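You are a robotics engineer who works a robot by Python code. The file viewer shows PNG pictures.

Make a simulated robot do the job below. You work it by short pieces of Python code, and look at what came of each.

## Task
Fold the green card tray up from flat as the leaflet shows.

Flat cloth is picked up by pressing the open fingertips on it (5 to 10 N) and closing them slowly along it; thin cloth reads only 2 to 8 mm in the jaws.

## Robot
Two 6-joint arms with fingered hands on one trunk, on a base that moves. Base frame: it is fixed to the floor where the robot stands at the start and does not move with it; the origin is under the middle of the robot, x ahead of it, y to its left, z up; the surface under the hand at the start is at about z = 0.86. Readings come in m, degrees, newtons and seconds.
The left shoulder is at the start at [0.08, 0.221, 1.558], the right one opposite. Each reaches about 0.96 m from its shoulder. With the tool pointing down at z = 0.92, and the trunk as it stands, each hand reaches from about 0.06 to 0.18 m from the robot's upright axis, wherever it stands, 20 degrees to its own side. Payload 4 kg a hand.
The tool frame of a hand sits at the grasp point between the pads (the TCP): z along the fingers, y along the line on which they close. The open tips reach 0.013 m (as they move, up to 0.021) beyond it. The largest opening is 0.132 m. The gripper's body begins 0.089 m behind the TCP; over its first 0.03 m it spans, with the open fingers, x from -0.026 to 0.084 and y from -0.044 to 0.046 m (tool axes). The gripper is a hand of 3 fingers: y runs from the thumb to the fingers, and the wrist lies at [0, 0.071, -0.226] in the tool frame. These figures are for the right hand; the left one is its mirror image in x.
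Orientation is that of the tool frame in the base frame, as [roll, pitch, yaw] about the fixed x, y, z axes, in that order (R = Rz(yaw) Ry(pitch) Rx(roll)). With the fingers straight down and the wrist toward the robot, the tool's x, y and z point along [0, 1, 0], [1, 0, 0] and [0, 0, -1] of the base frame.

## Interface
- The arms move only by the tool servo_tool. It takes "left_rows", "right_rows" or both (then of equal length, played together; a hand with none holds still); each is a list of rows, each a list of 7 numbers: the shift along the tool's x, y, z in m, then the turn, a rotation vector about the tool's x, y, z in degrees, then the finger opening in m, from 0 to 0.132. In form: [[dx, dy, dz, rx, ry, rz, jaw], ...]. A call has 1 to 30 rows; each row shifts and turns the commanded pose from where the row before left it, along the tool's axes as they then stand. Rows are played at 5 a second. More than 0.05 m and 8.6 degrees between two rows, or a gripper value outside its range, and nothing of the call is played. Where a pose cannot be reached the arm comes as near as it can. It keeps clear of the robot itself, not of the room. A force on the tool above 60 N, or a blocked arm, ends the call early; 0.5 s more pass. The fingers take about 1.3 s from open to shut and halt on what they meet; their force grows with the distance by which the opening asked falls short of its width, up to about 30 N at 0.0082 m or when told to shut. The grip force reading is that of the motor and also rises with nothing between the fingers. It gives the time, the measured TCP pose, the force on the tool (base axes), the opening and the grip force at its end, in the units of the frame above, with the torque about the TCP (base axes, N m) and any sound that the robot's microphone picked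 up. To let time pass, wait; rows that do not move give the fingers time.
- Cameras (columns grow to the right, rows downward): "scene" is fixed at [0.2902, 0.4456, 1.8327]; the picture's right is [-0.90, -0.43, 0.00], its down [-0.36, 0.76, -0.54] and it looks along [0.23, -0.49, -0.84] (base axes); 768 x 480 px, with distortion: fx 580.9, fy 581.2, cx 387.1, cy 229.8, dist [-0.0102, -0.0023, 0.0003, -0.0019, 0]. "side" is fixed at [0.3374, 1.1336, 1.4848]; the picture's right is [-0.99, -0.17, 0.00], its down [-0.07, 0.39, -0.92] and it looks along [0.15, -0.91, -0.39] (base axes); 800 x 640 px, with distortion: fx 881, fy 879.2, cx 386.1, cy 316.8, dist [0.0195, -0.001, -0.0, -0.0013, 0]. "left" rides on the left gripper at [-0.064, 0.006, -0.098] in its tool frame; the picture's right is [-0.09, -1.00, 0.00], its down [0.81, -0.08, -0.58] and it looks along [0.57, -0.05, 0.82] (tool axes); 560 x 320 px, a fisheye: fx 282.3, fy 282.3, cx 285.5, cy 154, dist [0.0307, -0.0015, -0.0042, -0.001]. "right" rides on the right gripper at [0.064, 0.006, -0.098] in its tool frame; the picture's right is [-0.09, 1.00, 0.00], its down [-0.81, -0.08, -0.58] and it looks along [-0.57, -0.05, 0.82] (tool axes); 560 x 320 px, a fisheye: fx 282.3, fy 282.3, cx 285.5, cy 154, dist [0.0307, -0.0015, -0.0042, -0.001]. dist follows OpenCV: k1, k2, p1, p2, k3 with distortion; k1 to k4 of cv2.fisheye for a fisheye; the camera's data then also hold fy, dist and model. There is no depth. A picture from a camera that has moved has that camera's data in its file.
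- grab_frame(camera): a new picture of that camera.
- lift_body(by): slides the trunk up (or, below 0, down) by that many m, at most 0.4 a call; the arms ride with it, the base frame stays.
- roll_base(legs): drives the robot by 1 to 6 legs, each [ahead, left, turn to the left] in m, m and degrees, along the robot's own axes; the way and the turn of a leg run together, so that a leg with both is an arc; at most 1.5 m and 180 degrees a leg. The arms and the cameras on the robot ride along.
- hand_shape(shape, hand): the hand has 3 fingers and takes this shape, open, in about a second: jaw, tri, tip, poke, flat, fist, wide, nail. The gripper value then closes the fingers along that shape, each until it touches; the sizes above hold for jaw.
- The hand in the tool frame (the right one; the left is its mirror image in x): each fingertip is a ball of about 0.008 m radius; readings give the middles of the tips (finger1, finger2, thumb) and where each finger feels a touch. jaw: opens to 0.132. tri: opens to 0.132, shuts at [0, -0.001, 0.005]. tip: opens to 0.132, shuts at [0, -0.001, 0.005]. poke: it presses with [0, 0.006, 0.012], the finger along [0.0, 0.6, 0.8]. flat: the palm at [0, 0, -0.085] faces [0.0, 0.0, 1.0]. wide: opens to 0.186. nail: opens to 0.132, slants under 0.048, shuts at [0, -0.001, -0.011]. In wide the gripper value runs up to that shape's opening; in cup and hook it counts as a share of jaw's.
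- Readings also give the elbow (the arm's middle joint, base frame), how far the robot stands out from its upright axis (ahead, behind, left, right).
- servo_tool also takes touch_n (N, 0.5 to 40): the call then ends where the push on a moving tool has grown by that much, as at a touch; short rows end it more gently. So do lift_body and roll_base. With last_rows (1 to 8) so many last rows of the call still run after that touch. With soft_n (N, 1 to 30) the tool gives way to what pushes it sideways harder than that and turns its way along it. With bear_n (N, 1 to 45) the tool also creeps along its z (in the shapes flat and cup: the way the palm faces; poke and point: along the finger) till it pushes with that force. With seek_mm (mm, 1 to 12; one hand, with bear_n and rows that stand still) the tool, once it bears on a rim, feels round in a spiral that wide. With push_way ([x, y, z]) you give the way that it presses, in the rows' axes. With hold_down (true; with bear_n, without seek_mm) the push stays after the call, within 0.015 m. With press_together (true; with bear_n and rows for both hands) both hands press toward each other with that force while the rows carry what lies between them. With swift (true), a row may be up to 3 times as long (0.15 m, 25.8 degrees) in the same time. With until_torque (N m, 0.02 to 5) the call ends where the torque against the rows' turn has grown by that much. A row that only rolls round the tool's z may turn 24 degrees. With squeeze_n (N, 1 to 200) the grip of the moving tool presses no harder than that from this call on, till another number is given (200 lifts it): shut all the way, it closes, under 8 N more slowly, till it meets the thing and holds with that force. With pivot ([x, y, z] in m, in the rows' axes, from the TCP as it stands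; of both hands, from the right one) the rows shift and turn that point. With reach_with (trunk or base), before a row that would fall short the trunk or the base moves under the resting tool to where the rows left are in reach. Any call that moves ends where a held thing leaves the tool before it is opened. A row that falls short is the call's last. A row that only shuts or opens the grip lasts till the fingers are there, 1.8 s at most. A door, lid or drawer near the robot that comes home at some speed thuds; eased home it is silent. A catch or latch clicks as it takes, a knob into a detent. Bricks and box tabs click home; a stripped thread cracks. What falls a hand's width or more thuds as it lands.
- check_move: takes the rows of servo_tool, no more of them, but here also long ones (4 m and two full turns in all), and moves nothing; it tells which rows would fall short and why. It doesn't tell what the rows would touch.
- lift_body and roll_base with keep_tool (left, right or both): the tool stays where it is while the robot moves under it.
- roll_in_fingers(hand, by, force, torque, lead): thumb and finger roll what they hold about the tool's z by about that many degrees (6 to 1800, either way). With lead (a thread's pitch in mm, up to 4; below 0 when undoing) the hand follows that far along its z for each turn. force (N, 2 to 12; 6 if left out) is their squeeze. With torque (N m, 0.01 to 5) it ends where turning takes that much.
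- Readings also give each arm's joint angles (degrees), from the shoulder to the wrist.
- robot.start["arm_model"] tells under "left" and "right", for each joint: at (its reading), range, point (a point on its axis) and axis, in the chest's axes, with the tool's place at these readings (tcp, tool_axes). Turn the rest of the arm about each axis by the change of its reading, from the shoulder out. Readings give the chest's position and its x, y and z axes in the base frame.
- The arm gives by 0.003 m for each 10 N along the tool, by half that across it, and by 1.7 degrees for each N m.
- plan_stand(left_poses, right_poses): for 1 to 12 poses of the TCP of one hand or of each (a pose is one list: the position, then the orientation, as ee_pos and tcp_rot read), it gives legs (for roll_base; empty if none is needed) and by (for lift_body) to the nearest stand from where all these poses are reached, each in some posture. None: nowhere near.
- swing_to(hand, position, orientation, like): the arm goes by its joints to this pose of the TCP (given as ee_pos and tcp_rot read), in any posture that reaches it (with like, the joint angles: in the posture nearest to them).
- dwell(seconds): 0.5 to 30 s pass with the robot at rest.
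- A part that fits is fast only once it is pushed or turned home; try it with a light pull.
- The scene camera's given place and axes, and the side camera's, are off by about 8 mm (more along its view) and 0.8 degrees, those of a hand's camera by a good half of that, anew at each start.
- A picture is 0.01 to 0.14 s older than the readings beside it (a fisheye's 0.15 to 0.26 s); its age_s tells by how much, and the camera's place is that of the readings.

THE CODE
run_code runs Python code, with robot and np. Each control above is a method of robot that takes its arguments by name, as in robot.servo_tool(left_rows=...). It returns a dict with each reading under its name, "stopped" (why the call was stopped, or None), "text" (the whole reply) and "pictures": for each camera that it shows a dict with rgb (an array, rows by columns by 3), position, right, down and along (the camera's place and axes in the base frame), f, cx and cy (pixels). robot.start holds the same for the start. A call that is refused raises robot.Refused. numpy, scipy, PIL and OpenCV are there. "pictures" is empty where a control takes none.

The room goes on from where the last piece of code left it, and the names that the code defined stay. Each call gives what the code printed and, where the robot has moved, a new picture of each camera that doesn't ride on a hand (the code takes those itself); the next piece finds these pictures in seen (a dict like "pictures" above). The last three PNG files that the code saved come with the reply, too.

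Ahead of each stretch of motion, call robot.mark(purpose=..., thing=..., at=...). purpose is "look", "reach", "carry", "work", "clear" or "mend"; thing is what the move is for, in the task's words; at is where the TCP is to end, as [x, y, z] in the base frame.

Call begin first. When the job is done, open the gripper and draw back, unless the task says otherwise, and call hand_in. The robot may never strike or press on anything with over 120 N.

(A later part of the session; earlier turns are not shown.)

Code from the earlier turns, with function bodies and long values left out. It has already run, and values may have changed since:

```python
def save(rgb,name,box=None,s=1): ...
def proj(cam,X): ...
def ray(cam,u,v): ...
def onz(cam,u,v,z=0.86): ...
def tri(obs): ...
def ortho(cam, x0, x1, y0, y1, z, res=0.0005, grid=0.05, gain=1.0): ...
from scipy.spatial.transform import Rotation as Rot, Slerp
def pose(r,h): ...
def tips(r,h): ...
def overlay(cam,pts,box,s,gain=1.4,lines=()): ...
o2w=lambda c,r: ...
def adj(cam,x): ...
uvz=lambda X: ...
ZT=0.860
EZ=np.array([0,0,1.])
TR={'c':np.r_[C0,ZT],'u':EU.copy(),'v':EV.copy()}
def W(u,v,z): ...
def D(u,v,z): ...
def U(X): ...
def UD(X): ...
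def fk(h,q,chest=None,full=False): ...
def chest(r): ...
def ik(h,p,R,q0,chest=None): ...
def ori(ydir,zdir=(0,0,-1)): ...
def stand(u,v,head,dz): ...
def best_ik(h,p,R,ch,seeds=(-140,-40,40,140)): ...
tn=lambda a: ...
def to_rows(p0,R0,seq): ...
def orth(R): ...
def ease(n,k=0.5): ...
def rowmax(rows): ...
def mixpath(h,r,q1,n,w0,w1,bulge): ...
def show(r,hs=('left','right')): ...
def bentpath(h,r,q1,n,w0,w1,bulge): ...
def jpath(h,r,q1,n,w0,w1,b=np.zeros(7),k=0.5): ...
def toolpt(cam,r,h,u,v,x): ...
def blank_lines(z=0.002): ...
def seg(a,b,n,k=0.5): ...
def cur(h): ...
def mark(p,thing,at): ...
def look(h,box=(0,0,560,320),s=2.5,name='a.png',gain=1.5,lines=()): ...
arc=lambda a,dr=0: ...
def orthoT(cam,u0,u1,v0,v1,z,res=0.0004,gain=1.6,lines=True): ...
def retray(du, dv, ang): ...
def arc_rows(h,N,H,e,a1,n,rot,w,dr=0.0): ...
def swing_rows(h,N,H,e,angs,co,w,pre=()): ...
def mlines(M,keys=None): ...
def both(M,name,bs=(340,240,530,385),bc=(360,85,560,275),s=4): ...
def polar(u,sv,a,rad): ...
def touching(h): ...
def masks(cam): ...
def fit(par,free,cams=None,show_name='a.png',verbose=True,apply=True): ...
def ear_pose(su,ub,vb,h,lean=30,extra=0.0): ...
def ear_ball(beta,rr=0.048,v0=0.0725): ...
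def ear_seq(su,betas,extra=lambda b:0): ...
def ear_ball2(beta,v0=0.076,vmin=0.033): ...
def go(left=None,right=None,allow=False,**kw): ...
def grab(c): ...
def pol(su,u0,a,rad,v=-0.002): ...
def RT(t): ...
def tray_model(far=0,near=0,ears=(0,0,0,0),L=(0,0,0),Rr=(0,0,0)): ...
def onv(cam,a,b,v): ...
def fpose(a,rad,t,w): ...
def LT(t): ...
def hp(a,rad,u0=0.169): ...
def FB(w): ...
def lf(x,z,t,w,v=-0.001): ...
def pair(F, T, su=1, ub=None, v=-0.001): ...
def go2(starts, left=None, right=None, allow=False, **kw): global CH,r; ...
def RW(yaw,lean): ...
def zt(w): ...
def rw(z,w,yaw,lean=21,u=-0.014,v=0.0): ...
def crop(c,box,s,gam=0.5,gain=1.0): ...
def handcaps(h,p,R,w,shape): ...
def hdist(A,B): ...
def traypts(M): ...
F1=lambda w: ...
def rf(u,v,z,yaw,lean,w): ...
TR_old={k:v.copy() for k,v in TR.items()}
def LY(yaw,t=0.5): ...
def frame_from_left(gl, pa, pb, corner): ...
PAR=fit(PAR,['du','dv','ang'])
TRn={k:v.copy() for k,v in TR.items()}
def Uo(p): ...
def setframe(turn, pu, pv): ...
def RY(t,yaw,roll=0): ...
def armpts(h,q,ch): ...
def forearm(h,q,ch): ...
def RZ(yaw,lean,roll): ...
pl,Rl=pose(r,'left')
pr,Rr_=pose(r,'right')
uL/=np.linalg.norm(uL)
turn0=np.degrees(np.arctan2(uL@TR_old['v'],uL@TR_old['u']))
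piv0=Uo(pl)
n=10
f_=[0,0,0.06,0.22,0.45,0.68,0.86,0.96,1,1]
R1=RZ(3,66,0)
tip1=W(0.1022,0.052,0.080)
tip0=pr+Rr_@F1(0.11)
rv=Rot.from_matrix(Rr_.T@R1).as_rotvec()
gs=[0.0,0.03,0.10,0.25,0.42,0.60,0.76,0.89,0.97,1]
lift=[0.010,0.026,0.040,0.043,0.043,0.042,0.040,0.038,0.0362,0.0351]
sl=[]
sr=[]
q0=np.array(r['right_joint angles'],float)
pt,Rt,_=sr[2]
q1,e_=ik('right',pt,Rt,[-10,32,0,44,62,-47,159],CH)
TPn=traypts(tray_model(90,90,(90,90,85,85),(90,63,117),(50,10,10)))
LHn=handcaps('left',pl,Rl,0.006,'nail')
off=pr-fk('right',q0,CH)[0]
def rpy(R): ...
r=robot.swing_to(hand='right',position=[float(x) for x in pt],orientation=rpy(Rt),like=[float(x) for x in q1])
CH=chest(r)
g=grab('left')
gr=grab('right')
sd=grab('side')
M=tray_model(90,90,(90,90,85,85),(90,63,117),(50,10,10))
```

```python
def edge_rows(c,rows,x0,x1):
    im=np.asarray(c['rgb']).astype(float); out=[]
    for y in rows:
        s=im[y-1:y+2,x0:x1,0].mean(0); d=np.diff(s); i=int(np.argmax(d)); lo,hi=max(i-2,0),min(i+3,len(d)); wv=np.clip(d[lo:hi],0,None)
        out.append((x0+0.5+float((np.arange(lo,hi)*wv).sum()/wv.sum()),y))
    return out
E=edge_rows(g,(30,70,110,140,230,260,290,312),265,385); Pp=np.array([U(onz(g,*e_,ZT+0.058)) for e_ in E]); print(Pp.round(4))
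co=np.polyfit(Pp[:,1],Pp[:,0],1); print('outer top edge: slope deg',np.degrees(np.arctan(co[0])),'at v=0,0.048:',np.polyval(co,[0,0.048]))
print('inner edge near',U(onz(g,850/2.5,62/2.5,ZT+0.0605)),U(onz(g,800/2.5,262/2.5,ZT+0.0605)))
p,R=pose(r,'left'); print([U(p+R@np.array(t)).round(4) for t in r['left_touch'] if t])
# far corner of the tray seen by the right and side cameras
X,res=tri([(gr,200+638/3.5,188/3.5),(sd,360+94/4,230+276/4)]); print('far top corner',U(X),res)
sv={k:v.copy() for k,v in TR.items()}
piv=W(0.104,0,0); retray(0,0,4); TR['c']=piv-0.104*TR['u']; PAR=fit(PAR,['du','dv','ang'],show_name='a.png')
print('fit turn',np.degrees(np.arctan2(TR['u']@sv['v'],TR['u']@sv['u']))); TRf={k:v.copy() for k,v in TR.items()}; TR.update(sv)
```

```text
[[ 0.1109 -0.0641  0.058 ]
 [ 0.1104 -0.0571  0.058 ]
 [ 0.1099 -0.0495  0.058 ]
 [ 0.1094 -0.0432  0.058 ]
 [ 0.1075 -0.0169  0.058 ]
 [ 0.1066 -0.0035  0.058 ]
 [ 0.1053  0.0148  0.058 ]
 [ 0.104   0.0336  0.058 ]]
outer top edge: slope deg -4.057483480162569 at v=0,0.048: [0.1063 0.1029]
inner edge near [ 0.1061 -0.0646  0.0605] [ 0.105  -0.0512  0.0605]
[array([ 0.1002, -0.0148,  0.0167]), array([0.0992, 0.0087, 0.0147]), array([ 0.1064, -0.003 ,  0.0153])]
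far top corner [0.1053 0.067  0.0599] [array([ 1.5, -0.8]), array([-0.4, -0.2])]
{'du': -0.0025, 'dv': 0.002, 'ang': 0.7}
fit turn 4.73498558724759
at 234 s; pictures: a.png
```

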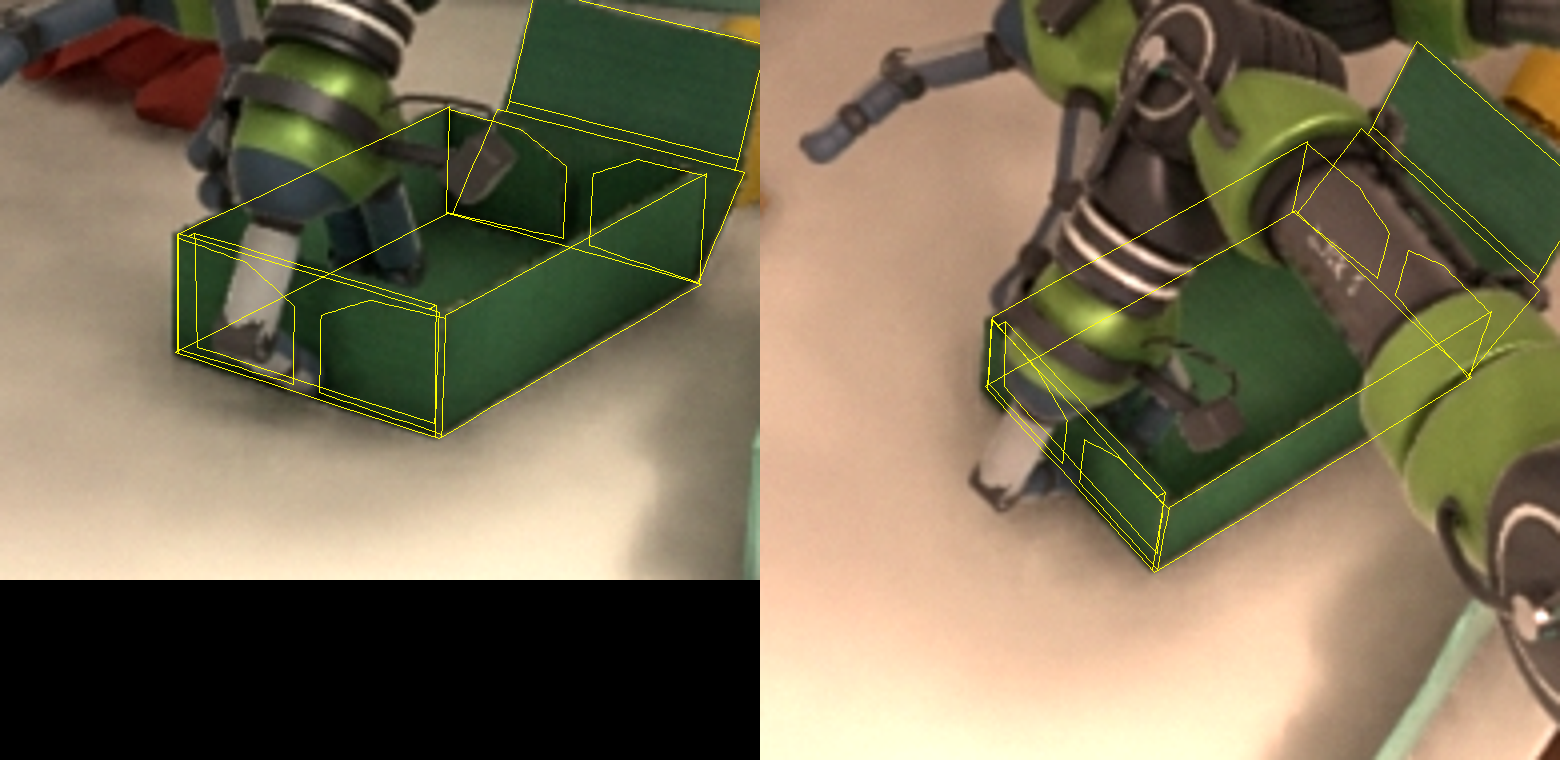

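```python
p,R=pose(r,'right'); f1=np.array([0.012,0.0675,0.0045]); b0=U(p+R@f1); print(b0,r['right_fingertips'][0])
def press_rows(p,R,b0,tu,tv,zs,w):
    out=[]
    for i,z in enumerate(zs):
        k=min(1,(i+1)/2); out.append((p+TR['u']*(tu-b0[0])*k+TR['v']*(tv-b0[1])*k+EZ*(z-b0[2]),R,w))
    return out
seq=press_rows(p,R,b0,0.0985,0.048,(0.078,0.073,0.069,0.066,0.063,0.060),0.12)
mark('work','top of the left inner wall',seq[-1][0])
go(right=seq,touch_n=14,allow=True)
show(r); print(r['right_fingertips'])
p,R=pose(r,'right'); print([U(p+R@np.array(t)).round(4) for t in r.get('right_touch',[]) if t])
g=grab('left'); gr=grab('right')
save(crop(g,(230,0,400,320),3.5,0.6,1.4),'a.png'); save(crop(gr,(340,30,500,150),7,0.7,1.3),'c.png')
```

```text
[0.1006 0.0497 0.082 ] [0.0117, 0.0678, 0.0041]
  >> left_touch: [[-0.0116, 0.0017, -0.0128], [0.0113, 0.0035, -0.0112], [-0.0006, -0.0041, -0.0121]]
  >> right_touch: [[0.0158, 0.0697, 0.0058], -, -]
t 235.9 stopped: None {'left_touch': [[-0.0116, 0.0017, -0.0128], [0.0113, 0.0035, -0.0112], [-0.0006, -0.0041, -0.0121]], 'right_touch': [[0.0158, 0.0697, 0.0058], None, None]}
  left nail uvz [ 0.1026 -0.0035  0.0035] y [-1. -0.  0.] z [-0. -0. -1.] F [0.9 0.7 0. ] w 0.0044 g 7.3 q [-30.8, 21.5, 0.0, 58.0, -36.9, -94.5, -67.6]
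    tips [[0.0949, -0.0157, 0.016], [0.0927, 0.0085, 0.0143], [0.1133, -0.0035, 0.0149]]
  right wide uvz [0.1037 0.1151 0.0776] y [-0.05 -1.    0.02] z [ 0.92 -0.05 -0.4 ] F [ 0.5 -0.2 12.8] w 0.1194 g 0.0 q [-4.4, 19.5, 0.0, 50.0, 87.2, -33.9, 155.7]
    tips [[0.0997, 0.046, 0.0664], [0.1108, 0.0467, 0.0879], [0.1104, 0.1836, 0.0745]]
[[0.0119, 0.069, 0.0045], [-0.0123, 0.0682, 0.0061], [0.0002, -0.0688, 0.0037]]
[array([0.0993, 0.0452, 0.0623])]
at 236 s; pictures: scene, side, a.png, c.png
```

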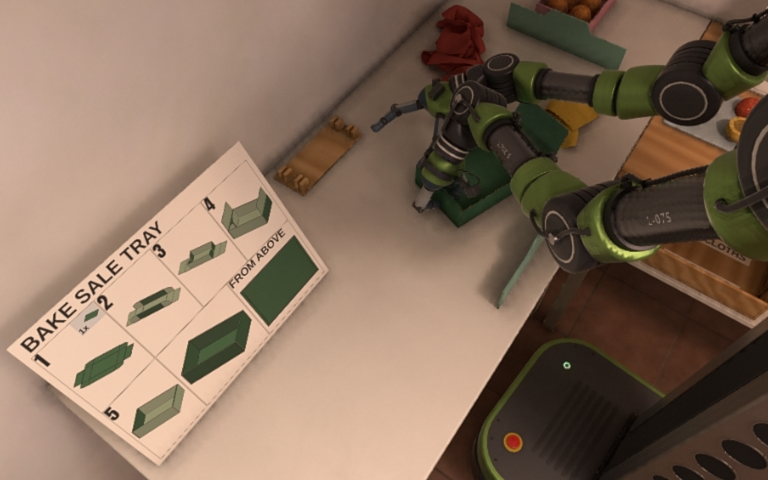

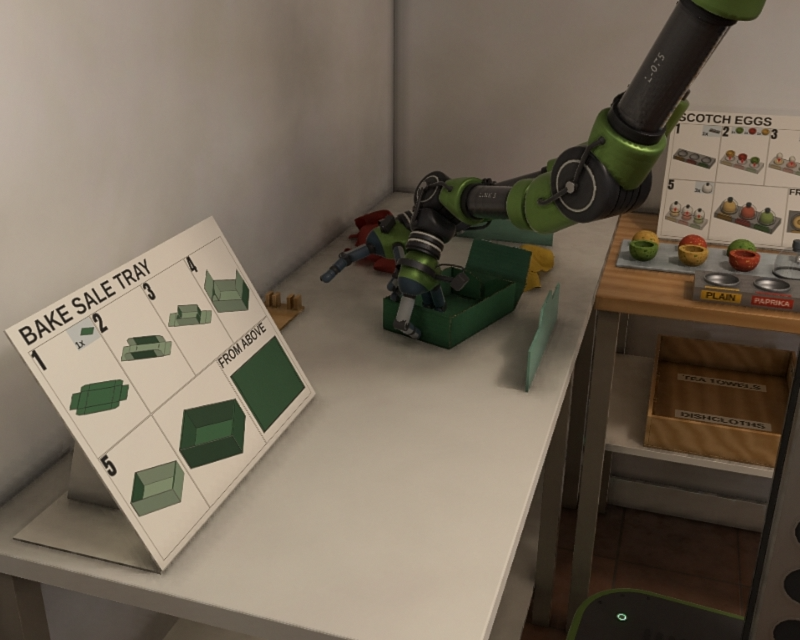

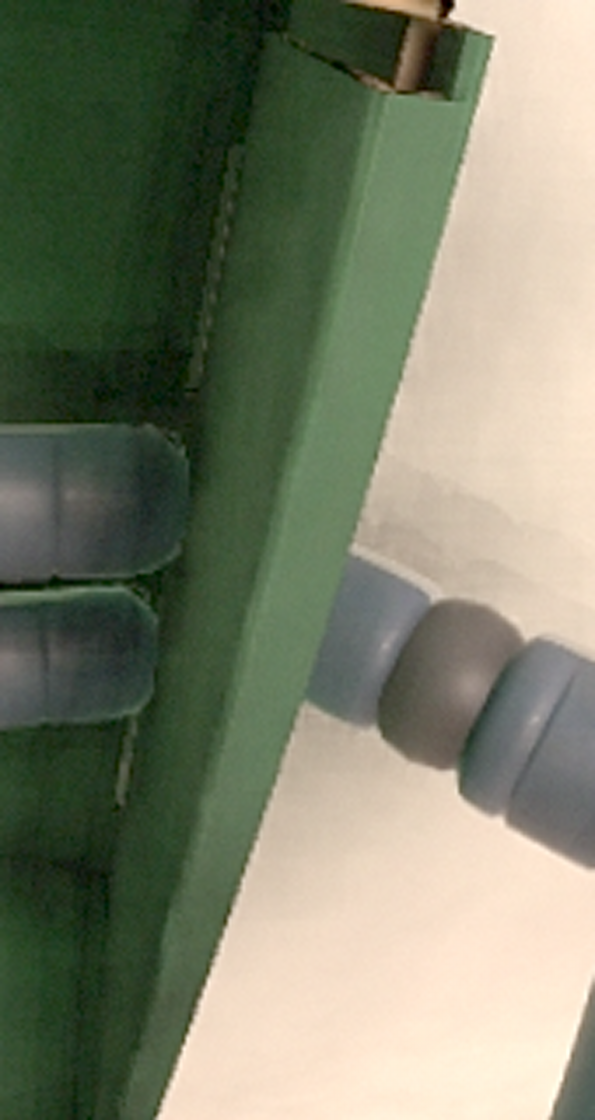

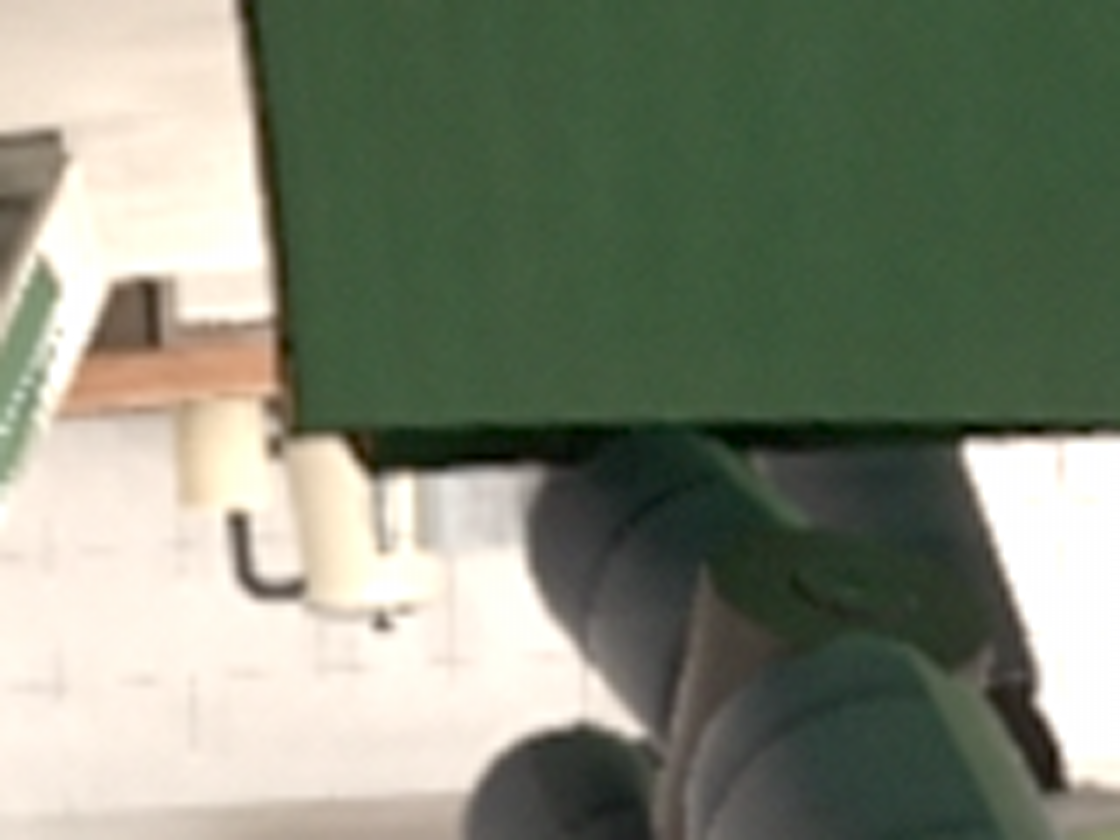

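```python
gr0=gr; g0=g
p,R=pose(r,'right')
seq=[(p-EZ*d,R,0.12) for d in (0.003,0.006,0.009,0.012,0.012)]
mark('work','top of the left inner wall',seq[-1][0])
go(right=seq,touch_n=25,allow=True)
show(r); print(r['right_fingertips'])
p,R=pose(r,'right'); print([U(p+R@np.array(t)).round(4) for t in r.get('right_touch',[]) if t])
g=grab('left'); gr=grab('right')
save(np.hstack([crop(g0,(270,0,380,130),7,0.6,1.4),crop(g,(270,0,380,130),7,0.6,1.4)]),'a.png'); save(np.vstack([crop(gr0,(360,70,480,125),9,0.7,1.3),crop(gr,(360,70,480,125),9,0.7,1.3)]),'c.png')
```

```text
>> left_touch: [[-0.0113, 0.0017, -0.0117], [0.0123, 0.0044, -0.011], [-0.0005, -0.0037, -0.0121]]
  >> right_touch: [[0.016, 0.0763, 0.0059], -, -]
t 237.6 stopped: None {'left_touch': [[-0.0113, 0.0017, -0.0117], [0.0123, 0.0044, -0.011], [-0.0005, -0.0037, -0.0121]], 'right_touch': [[0.016, 0.0763, 0.0059], None, None]}
  left nail uvz [ 0.1017 -0.005   0.0028] y [-1. -0.  0.] z [-0. -0. -1.] F [0.1 3.4 0.6] w 0.0035 g 10.3 q [-30.7, 21.7, 0.0, 57.5, -36.9, -94.3, -67.6]
    tips [[0.0948, -0.0163, 0.0157], [0.0918, 0.007, 0.0136], [0.1126, -0.0054, 0.0158]]
  right wide uvz [0.1033 0.1207 0.0713] y [-0.04 -1.    0.07] z [ 0.92 -0.07 -0.39] F [ 1.5  0.4 35.4] w 0.1203 g 0.1 q [-4.2, 22.2, 0.0, 44.8, 88.3, -34.1, 155.6]
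    tips [[0.0991, 0.047, 0.0635], [0.1108, 0.0528, 0.0847], [0.1097, 0.189, 0.0652]]
[[0.012, 0.0731, 0.004], [-0.0123, 0.0682, 0.0061], [0.0002, -0.0688, 0.0037]]
[array([0.0992, 0.0435, 0.0593])]
at 238 s; pictures: scene, side, a.png, c.png
```

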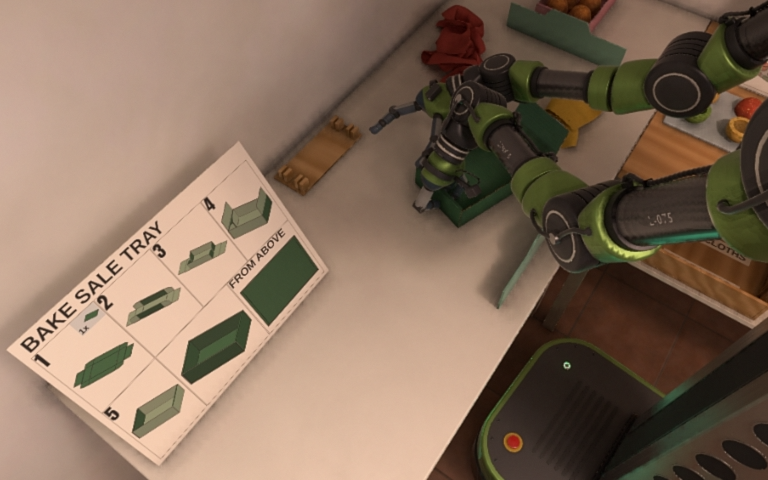

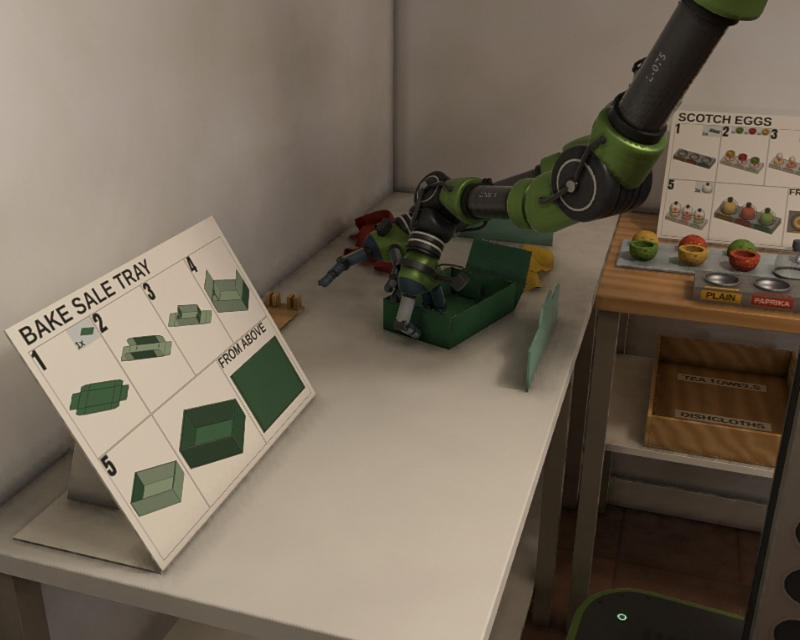

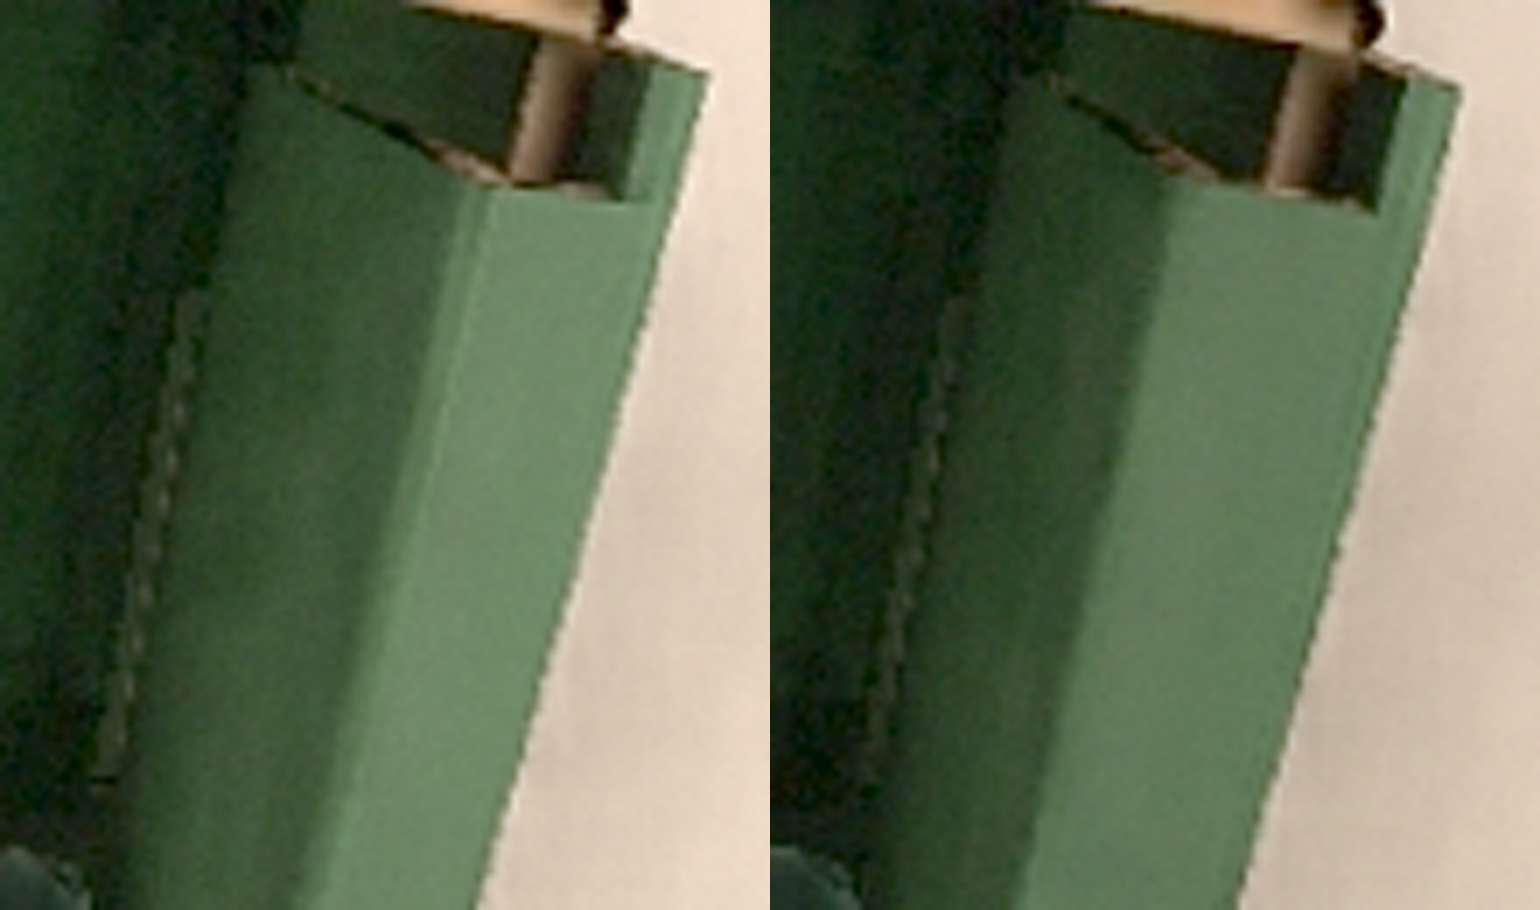

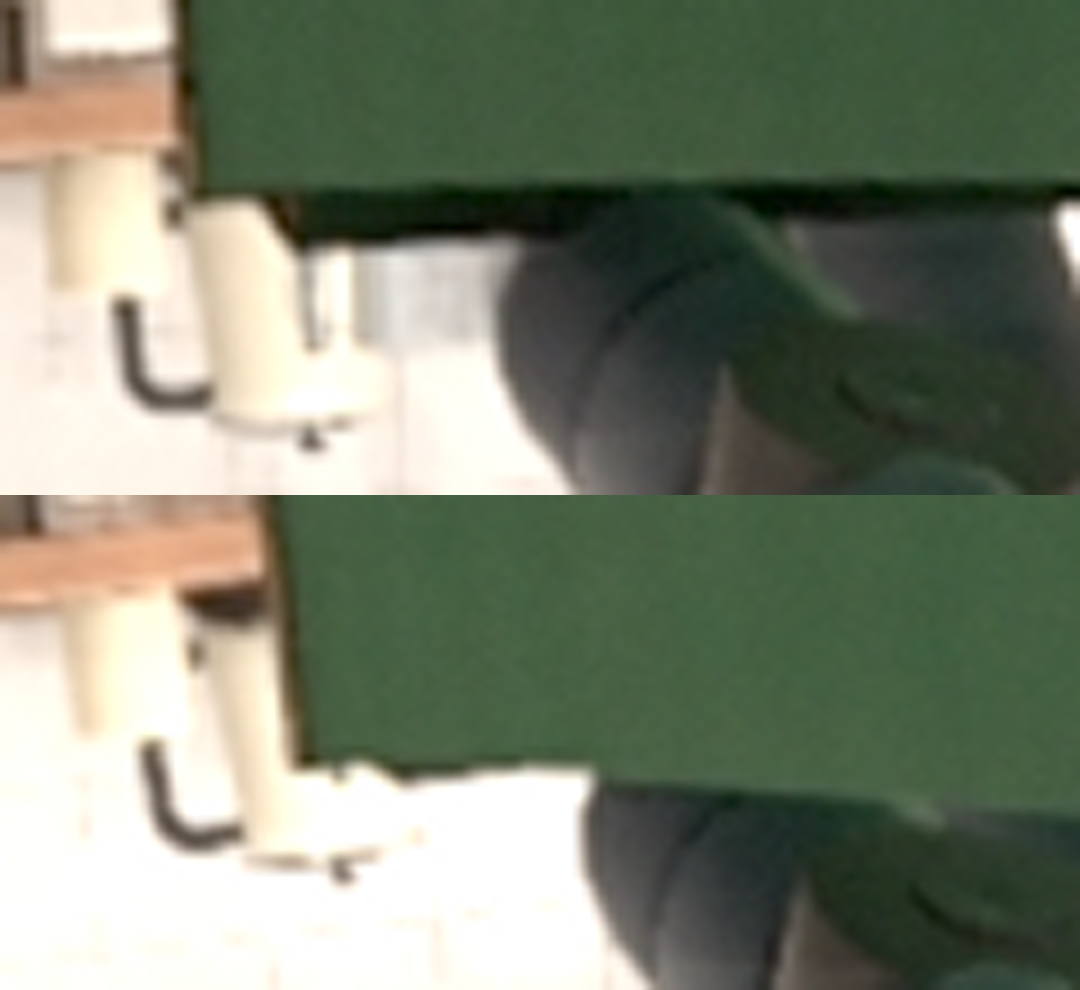

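```python
gr0=gr; g0=g
p,R=pose(r,'left')
seq=[(p-EZ*d,R,0.0) for d in (0.0,0.001,0.002,0.003,0.003,0.003)]
mark('work','left inner wall of the tray',seq[-1][0])
go(left=seq,squeeze_n=20,allow=True)
show(r)
g=grab('left'); gr=grab('right')
save(np.hstack([crop(g0,(270,0,380,130),7,0.5,1.7),crop(g,(270,0,380,130),7,0.5,1.7)]),'a.png'); save(np.vstack([crop(gr0,(360,70,480,125),9,0.7,1.1),crop(gr,(360,70,480,125),9,0.7,1.1)]),'c.png')
```

```text
>> left_mean force: [4.46, -1.46, 2.83]
  >> left_touch: [[-0.0087, 0.0023, -0.0094], [0.0128, 0.0037, -0.0098], [-0.0005, -0.0041, -0.0125]]
  >> right_mean force: [-3.16, 9.54, 51.25]
  >> right_touch: [[0.0155, 0.0788, 0.0075], -, -]
t 239.4 stopped: None {'left_touch': [[-0.0087, 0.0023, -0.0094], [0.0128, 0.0037, -0.0098], [-0.0005, -0.0041, -0.0125]], 'right_touch': [[0.0155, 0.0788, 0.0075], None, None]}
  left nail uvz [ 0.1031 -0.004   0.0029] y [-1.   -0.    0.01] z [-0.01 -0.   -1.  ] F [0.1 6.1 2.3] w 0.0033 g 20.0 q [-30.6, 22.2, 0.0, 56.3, -36.8, -93.7, -67.3]
    tips [[0.0962, -0.0154, 0.0158], [0.0936, 0.0086, 0.0147], [0.1123, -0.0031, 0.0158]]
  right wide uvz [0.1049 0.1216 0.0727] y [-0.05 -1.    0.05] z [ 0.91 -0.06 -0.41] F [ 6.2 -7.8 51.5] w 0.1201 g 0.0 q [-4.5, 22.5, 0.0, 45.1, 86.5, -33.6, 155.9]
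    tips [[0.0992, 0.0471, 0.0637], [0.1123, 0.0535, 0.0847], [0.1114, 0.19, 0.0677]]
at 239 s; pictures: scene, side, a.png, c.png
```

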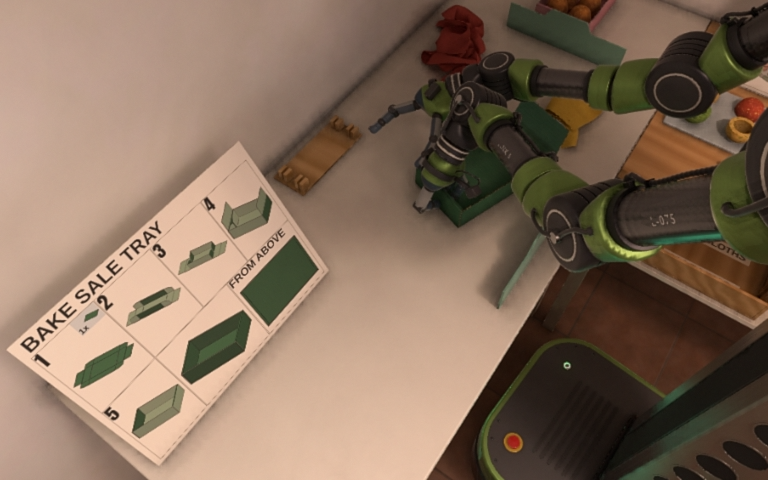

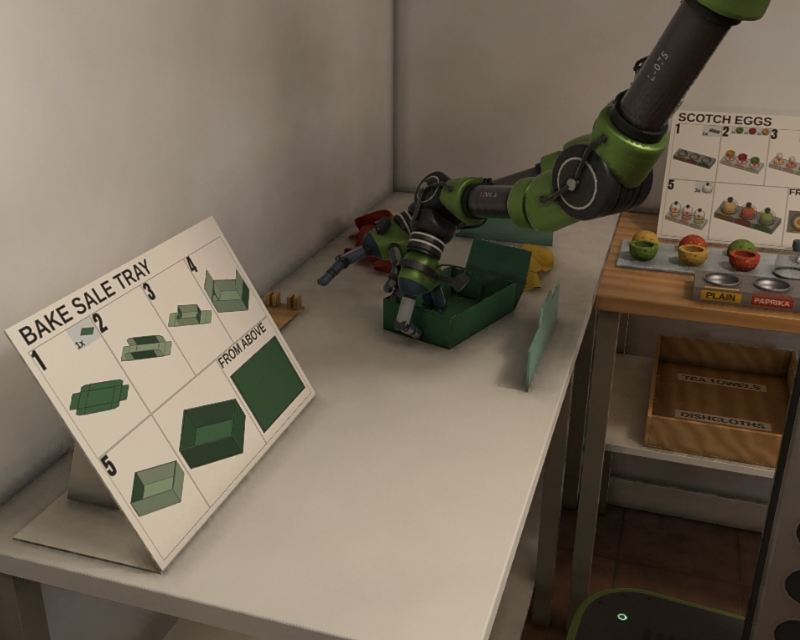

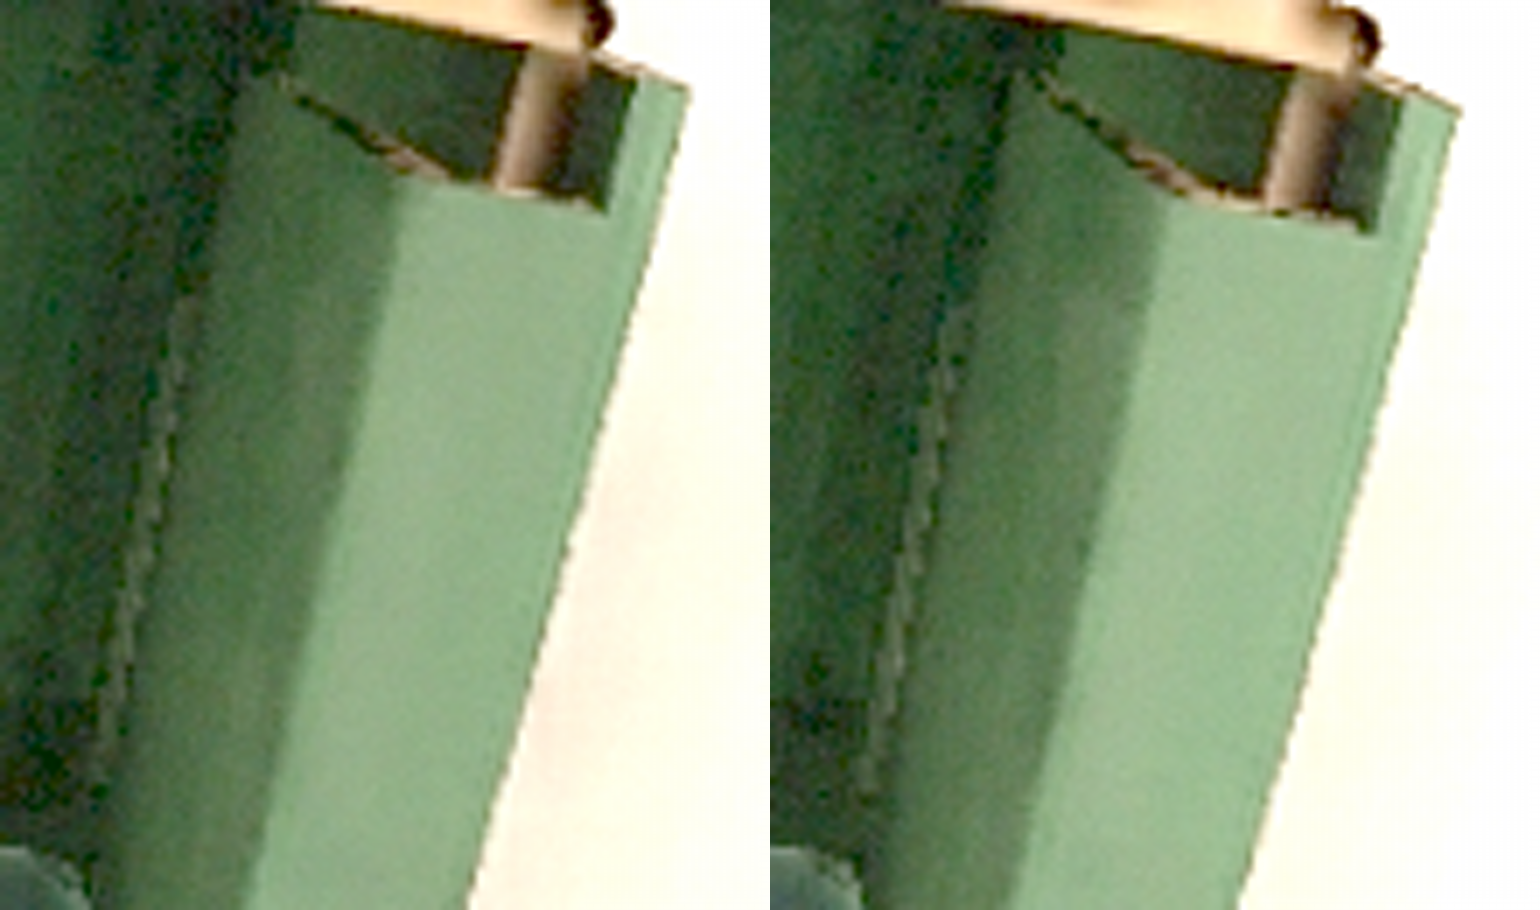

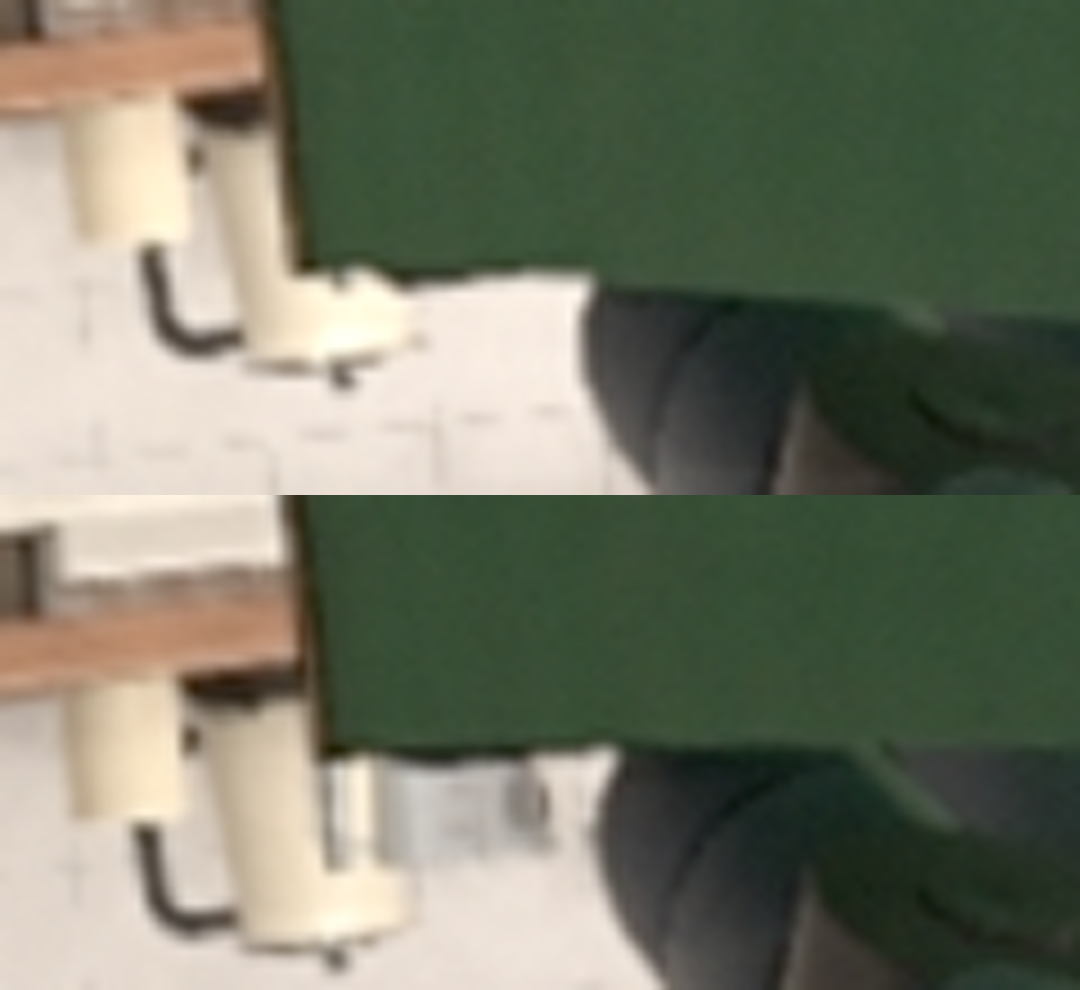

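```python
gr0=gr; g0=g
p,R=pose(r,'left'); pr,Rr_=pose(r,'right')
sl=[(p+EZ*dz-TR['u']*du,R,w) for dz,du,w in ((0.0005,0,0.006),(0.001,0.0008,0.0095),(0.001,0.002,0.013),(0.001,0.0035,0.017),(0.001,0.0035,0.017))]
sr=[(pr+EZ*dz,Rr_,0.12) for dz in (0.002,0.004,0.005,0.005,0.005)]
mark('work','left inner wall of the tray',sl[-1][0])
go(left=sl,right=sr,allow=True)
show(r)
g=grab('left'); gr=grab('right')
save(np.hstack([crop(g0,(220,0,400,320),3.5,0.5,1.6),crop(g,(220,0,400,320),3.5,0.5,1.6)]),'a.png'); save(np.vstack([crop(gr0,(360,70,480,125),9,0.7,1.1),crop(gr,(360,70,480,125),9,0.7,1.1)]),'c.png')
```

```text
>> right_touch: [[0.0163, 0.0508, -0.0045], -, -]
t 241.9 stopped: None {'right_touch': [[0.0163, 0.0508, -0.0045], None, None]}
  left nail uvz [ 0.0993 -0.0039  0.0014] y [-1.   -0.    0.01] z [-0.01 -0.   -1.  ] F [-0.7 -0.8  1. ] w 0.0175 g 0.1 q [-31.2, 21.9, 0.0, 57.0, -36.8, -94.3, -67.0]
    tips [[0.0822, -0.016, 0.0126], [0.082, 0.0078, 0.0128], [0.1176, -0.0036, 0.0136]]
  right wide uvz [0.1043 0.1182 0.0707] y [-0.04 -1.    0.02] z [ 0.91 -0.05 -0.4 ] F [ 4.4  4.6 14.8] w 0.1161 g 0.0 q [-4.5, 20.3, 0.0, 47.8, 89.5, -33.4, 152.9]
    tips [[0.1062, 0.072, 0.0568], [0.1118, 0.0498, 0.0807], [0.1107, 0.1868, 0.0679]]
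at 242 s; pictures: scene, side, a.png, c.png
```

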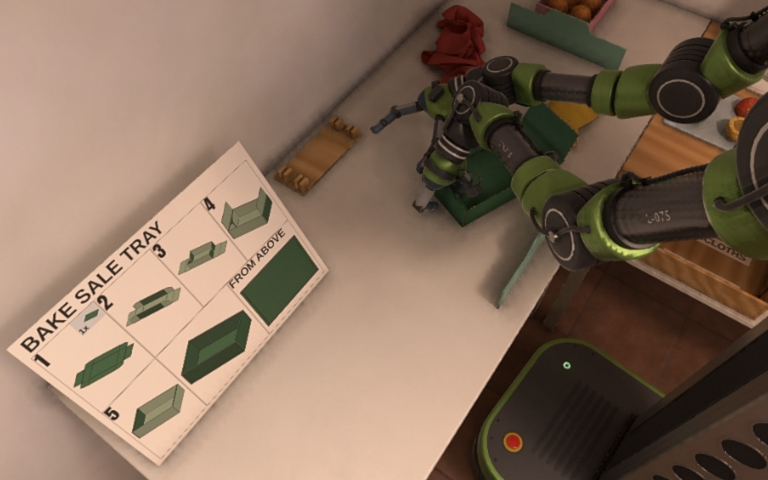

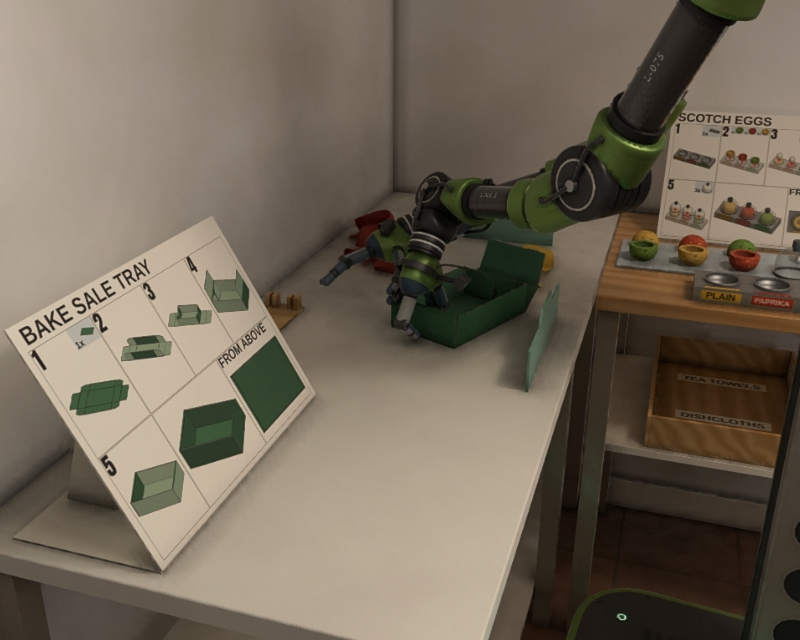

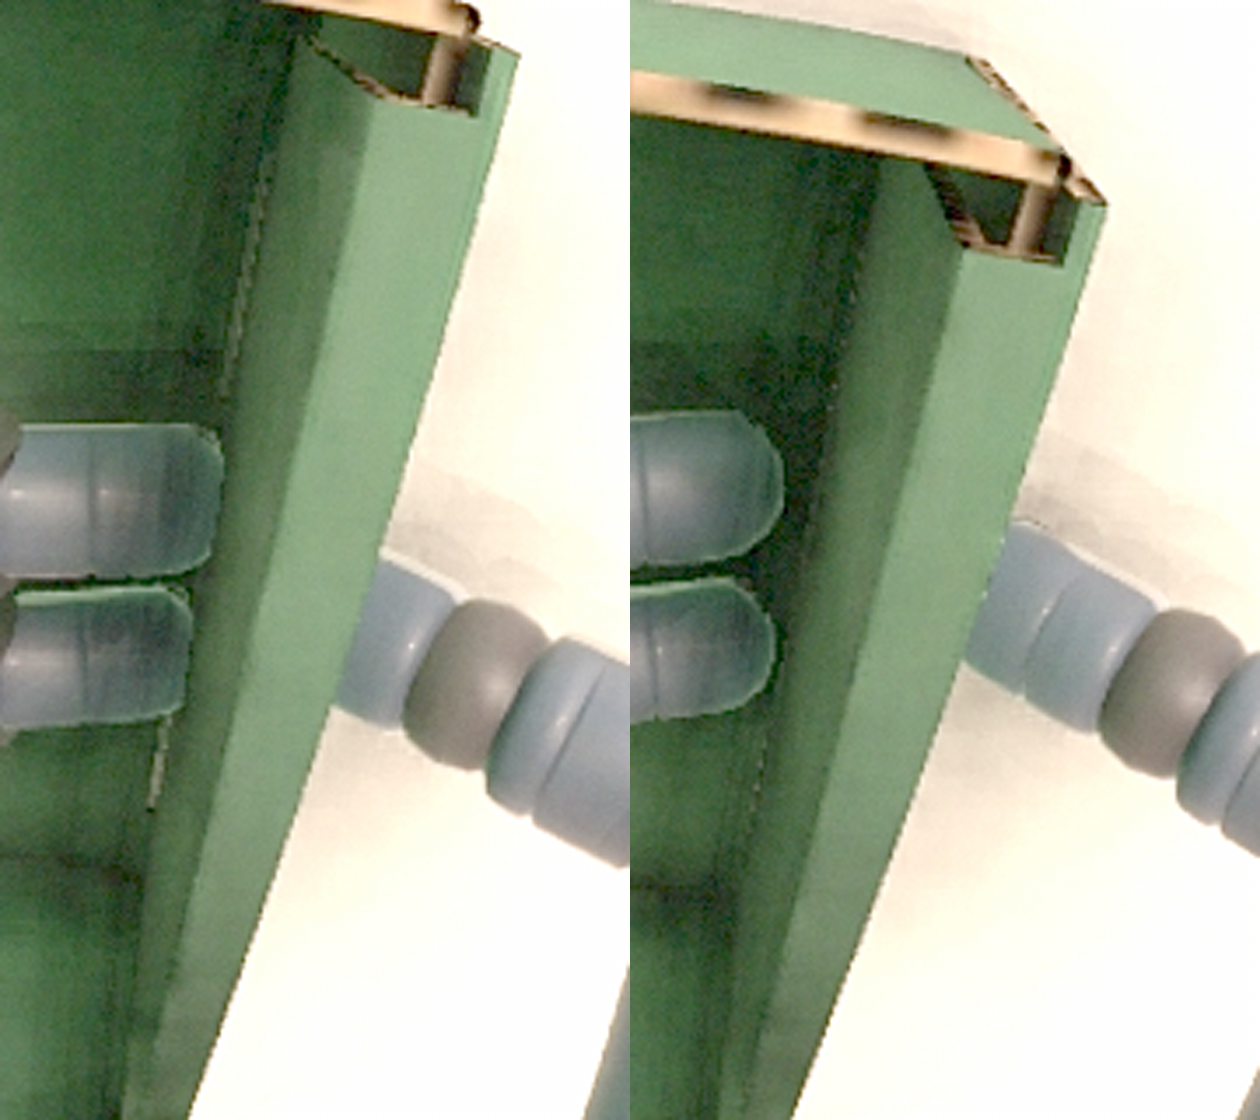

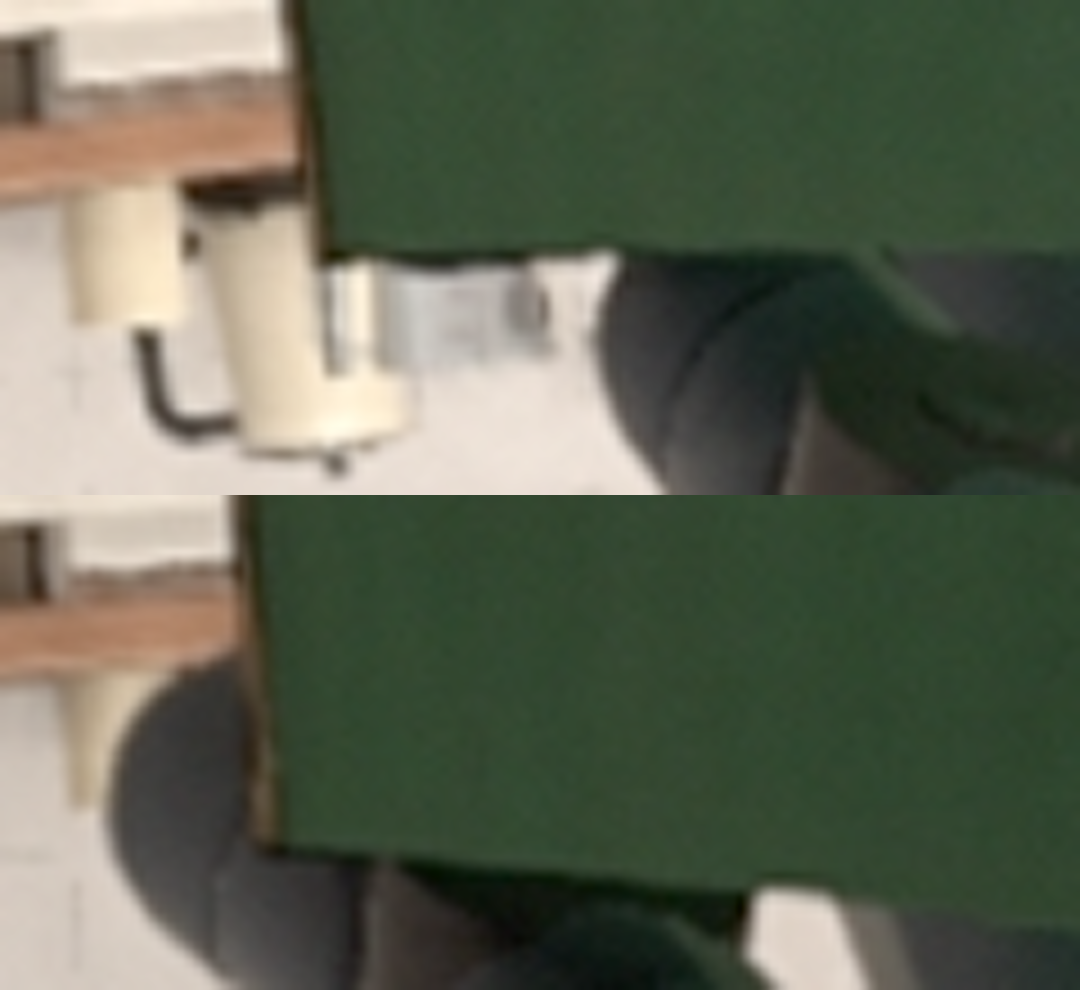

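```python
print([l for l in r['text'].split('\n') if not l.startswith(('left_','right_','chest','trunk','robot','stands'))])
pr,Rr_=pose(r,'right')
sr=[(pr+EZ*dz+TR['v']*dv+TR['u']*du,Rr_,w) for dz,dv,du,w in ((0.002,0.004,0.001,0.10),(0.007,0.009,0.002,0.09),(0.015,0.012,0.002,0.085),(0.027,0.012,0,0.085),(0.036,0.011,-0.004,0.085))]
mark('clear','top of the left inner wall',sr[-1][0])
go(right=sr,allow=True)
show(r)
g=grab('left'); gr=grab('right'); sd=grab('side'); sc=grab('scene')
save(crop(g,(160,0,420,320),3.5,0.5,1.6),'a.png'); save(crop(gr,(200,0,560,200),3.5,0.7,1.2),'c.png')
piv=W(0.104,-0.013,0); retray(0,0,5); TR['c']=piv-0.104*TR['u']; PAR=fit(PAR,['du','dv','ang'],show_name='b.png')
```

```text
['time_s: 241.9', "left joints allow a turn about the tool's z of: [90.0, -250.0]", "right joints allow a turn about the tool's z of: [10.0, -30.0]"]
t 244.9 stopped: None {}
  left nail uvz [ 0.0988 -0.0039  0.001 ] y [-1.   -0.    0.01] z [-0.01 -0.   -1.  ] F [ 1.2 -0.5 -0.4] w 0.0171 g 0.1 q [-31.2, 21.7, 0.0, 57.2, -36.8, -94.4, -67.0]
    tips [[0.0833, -0.0155, 0.0122], [0.0816, 0.0078, 0.0124], [0.1172, -0.0036, 0.0132]]
  right wide uvz [0.0985 0.1235 0.1024] y [-0.05 -1.   -0.  ] z [ 0.91 -0.05 -0.4 ] F [ 0.1 -0.4  0. ] w 0.0849 g 0.1 q [-3.8, 17.8, 0.0, 57.3, 80.0, -35.0, 163.3]
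    tips [[0.0949, 0.0728, 0.09], [0.1044, 0.073, 0.1111], [0.1047, 0.1743, 0.1014]]
{'du': -0.0022, 'dv': -0.0174, 'ang': 16.5}
at 245 s; pictures: scene, side, a.png, c.png, b.png
```

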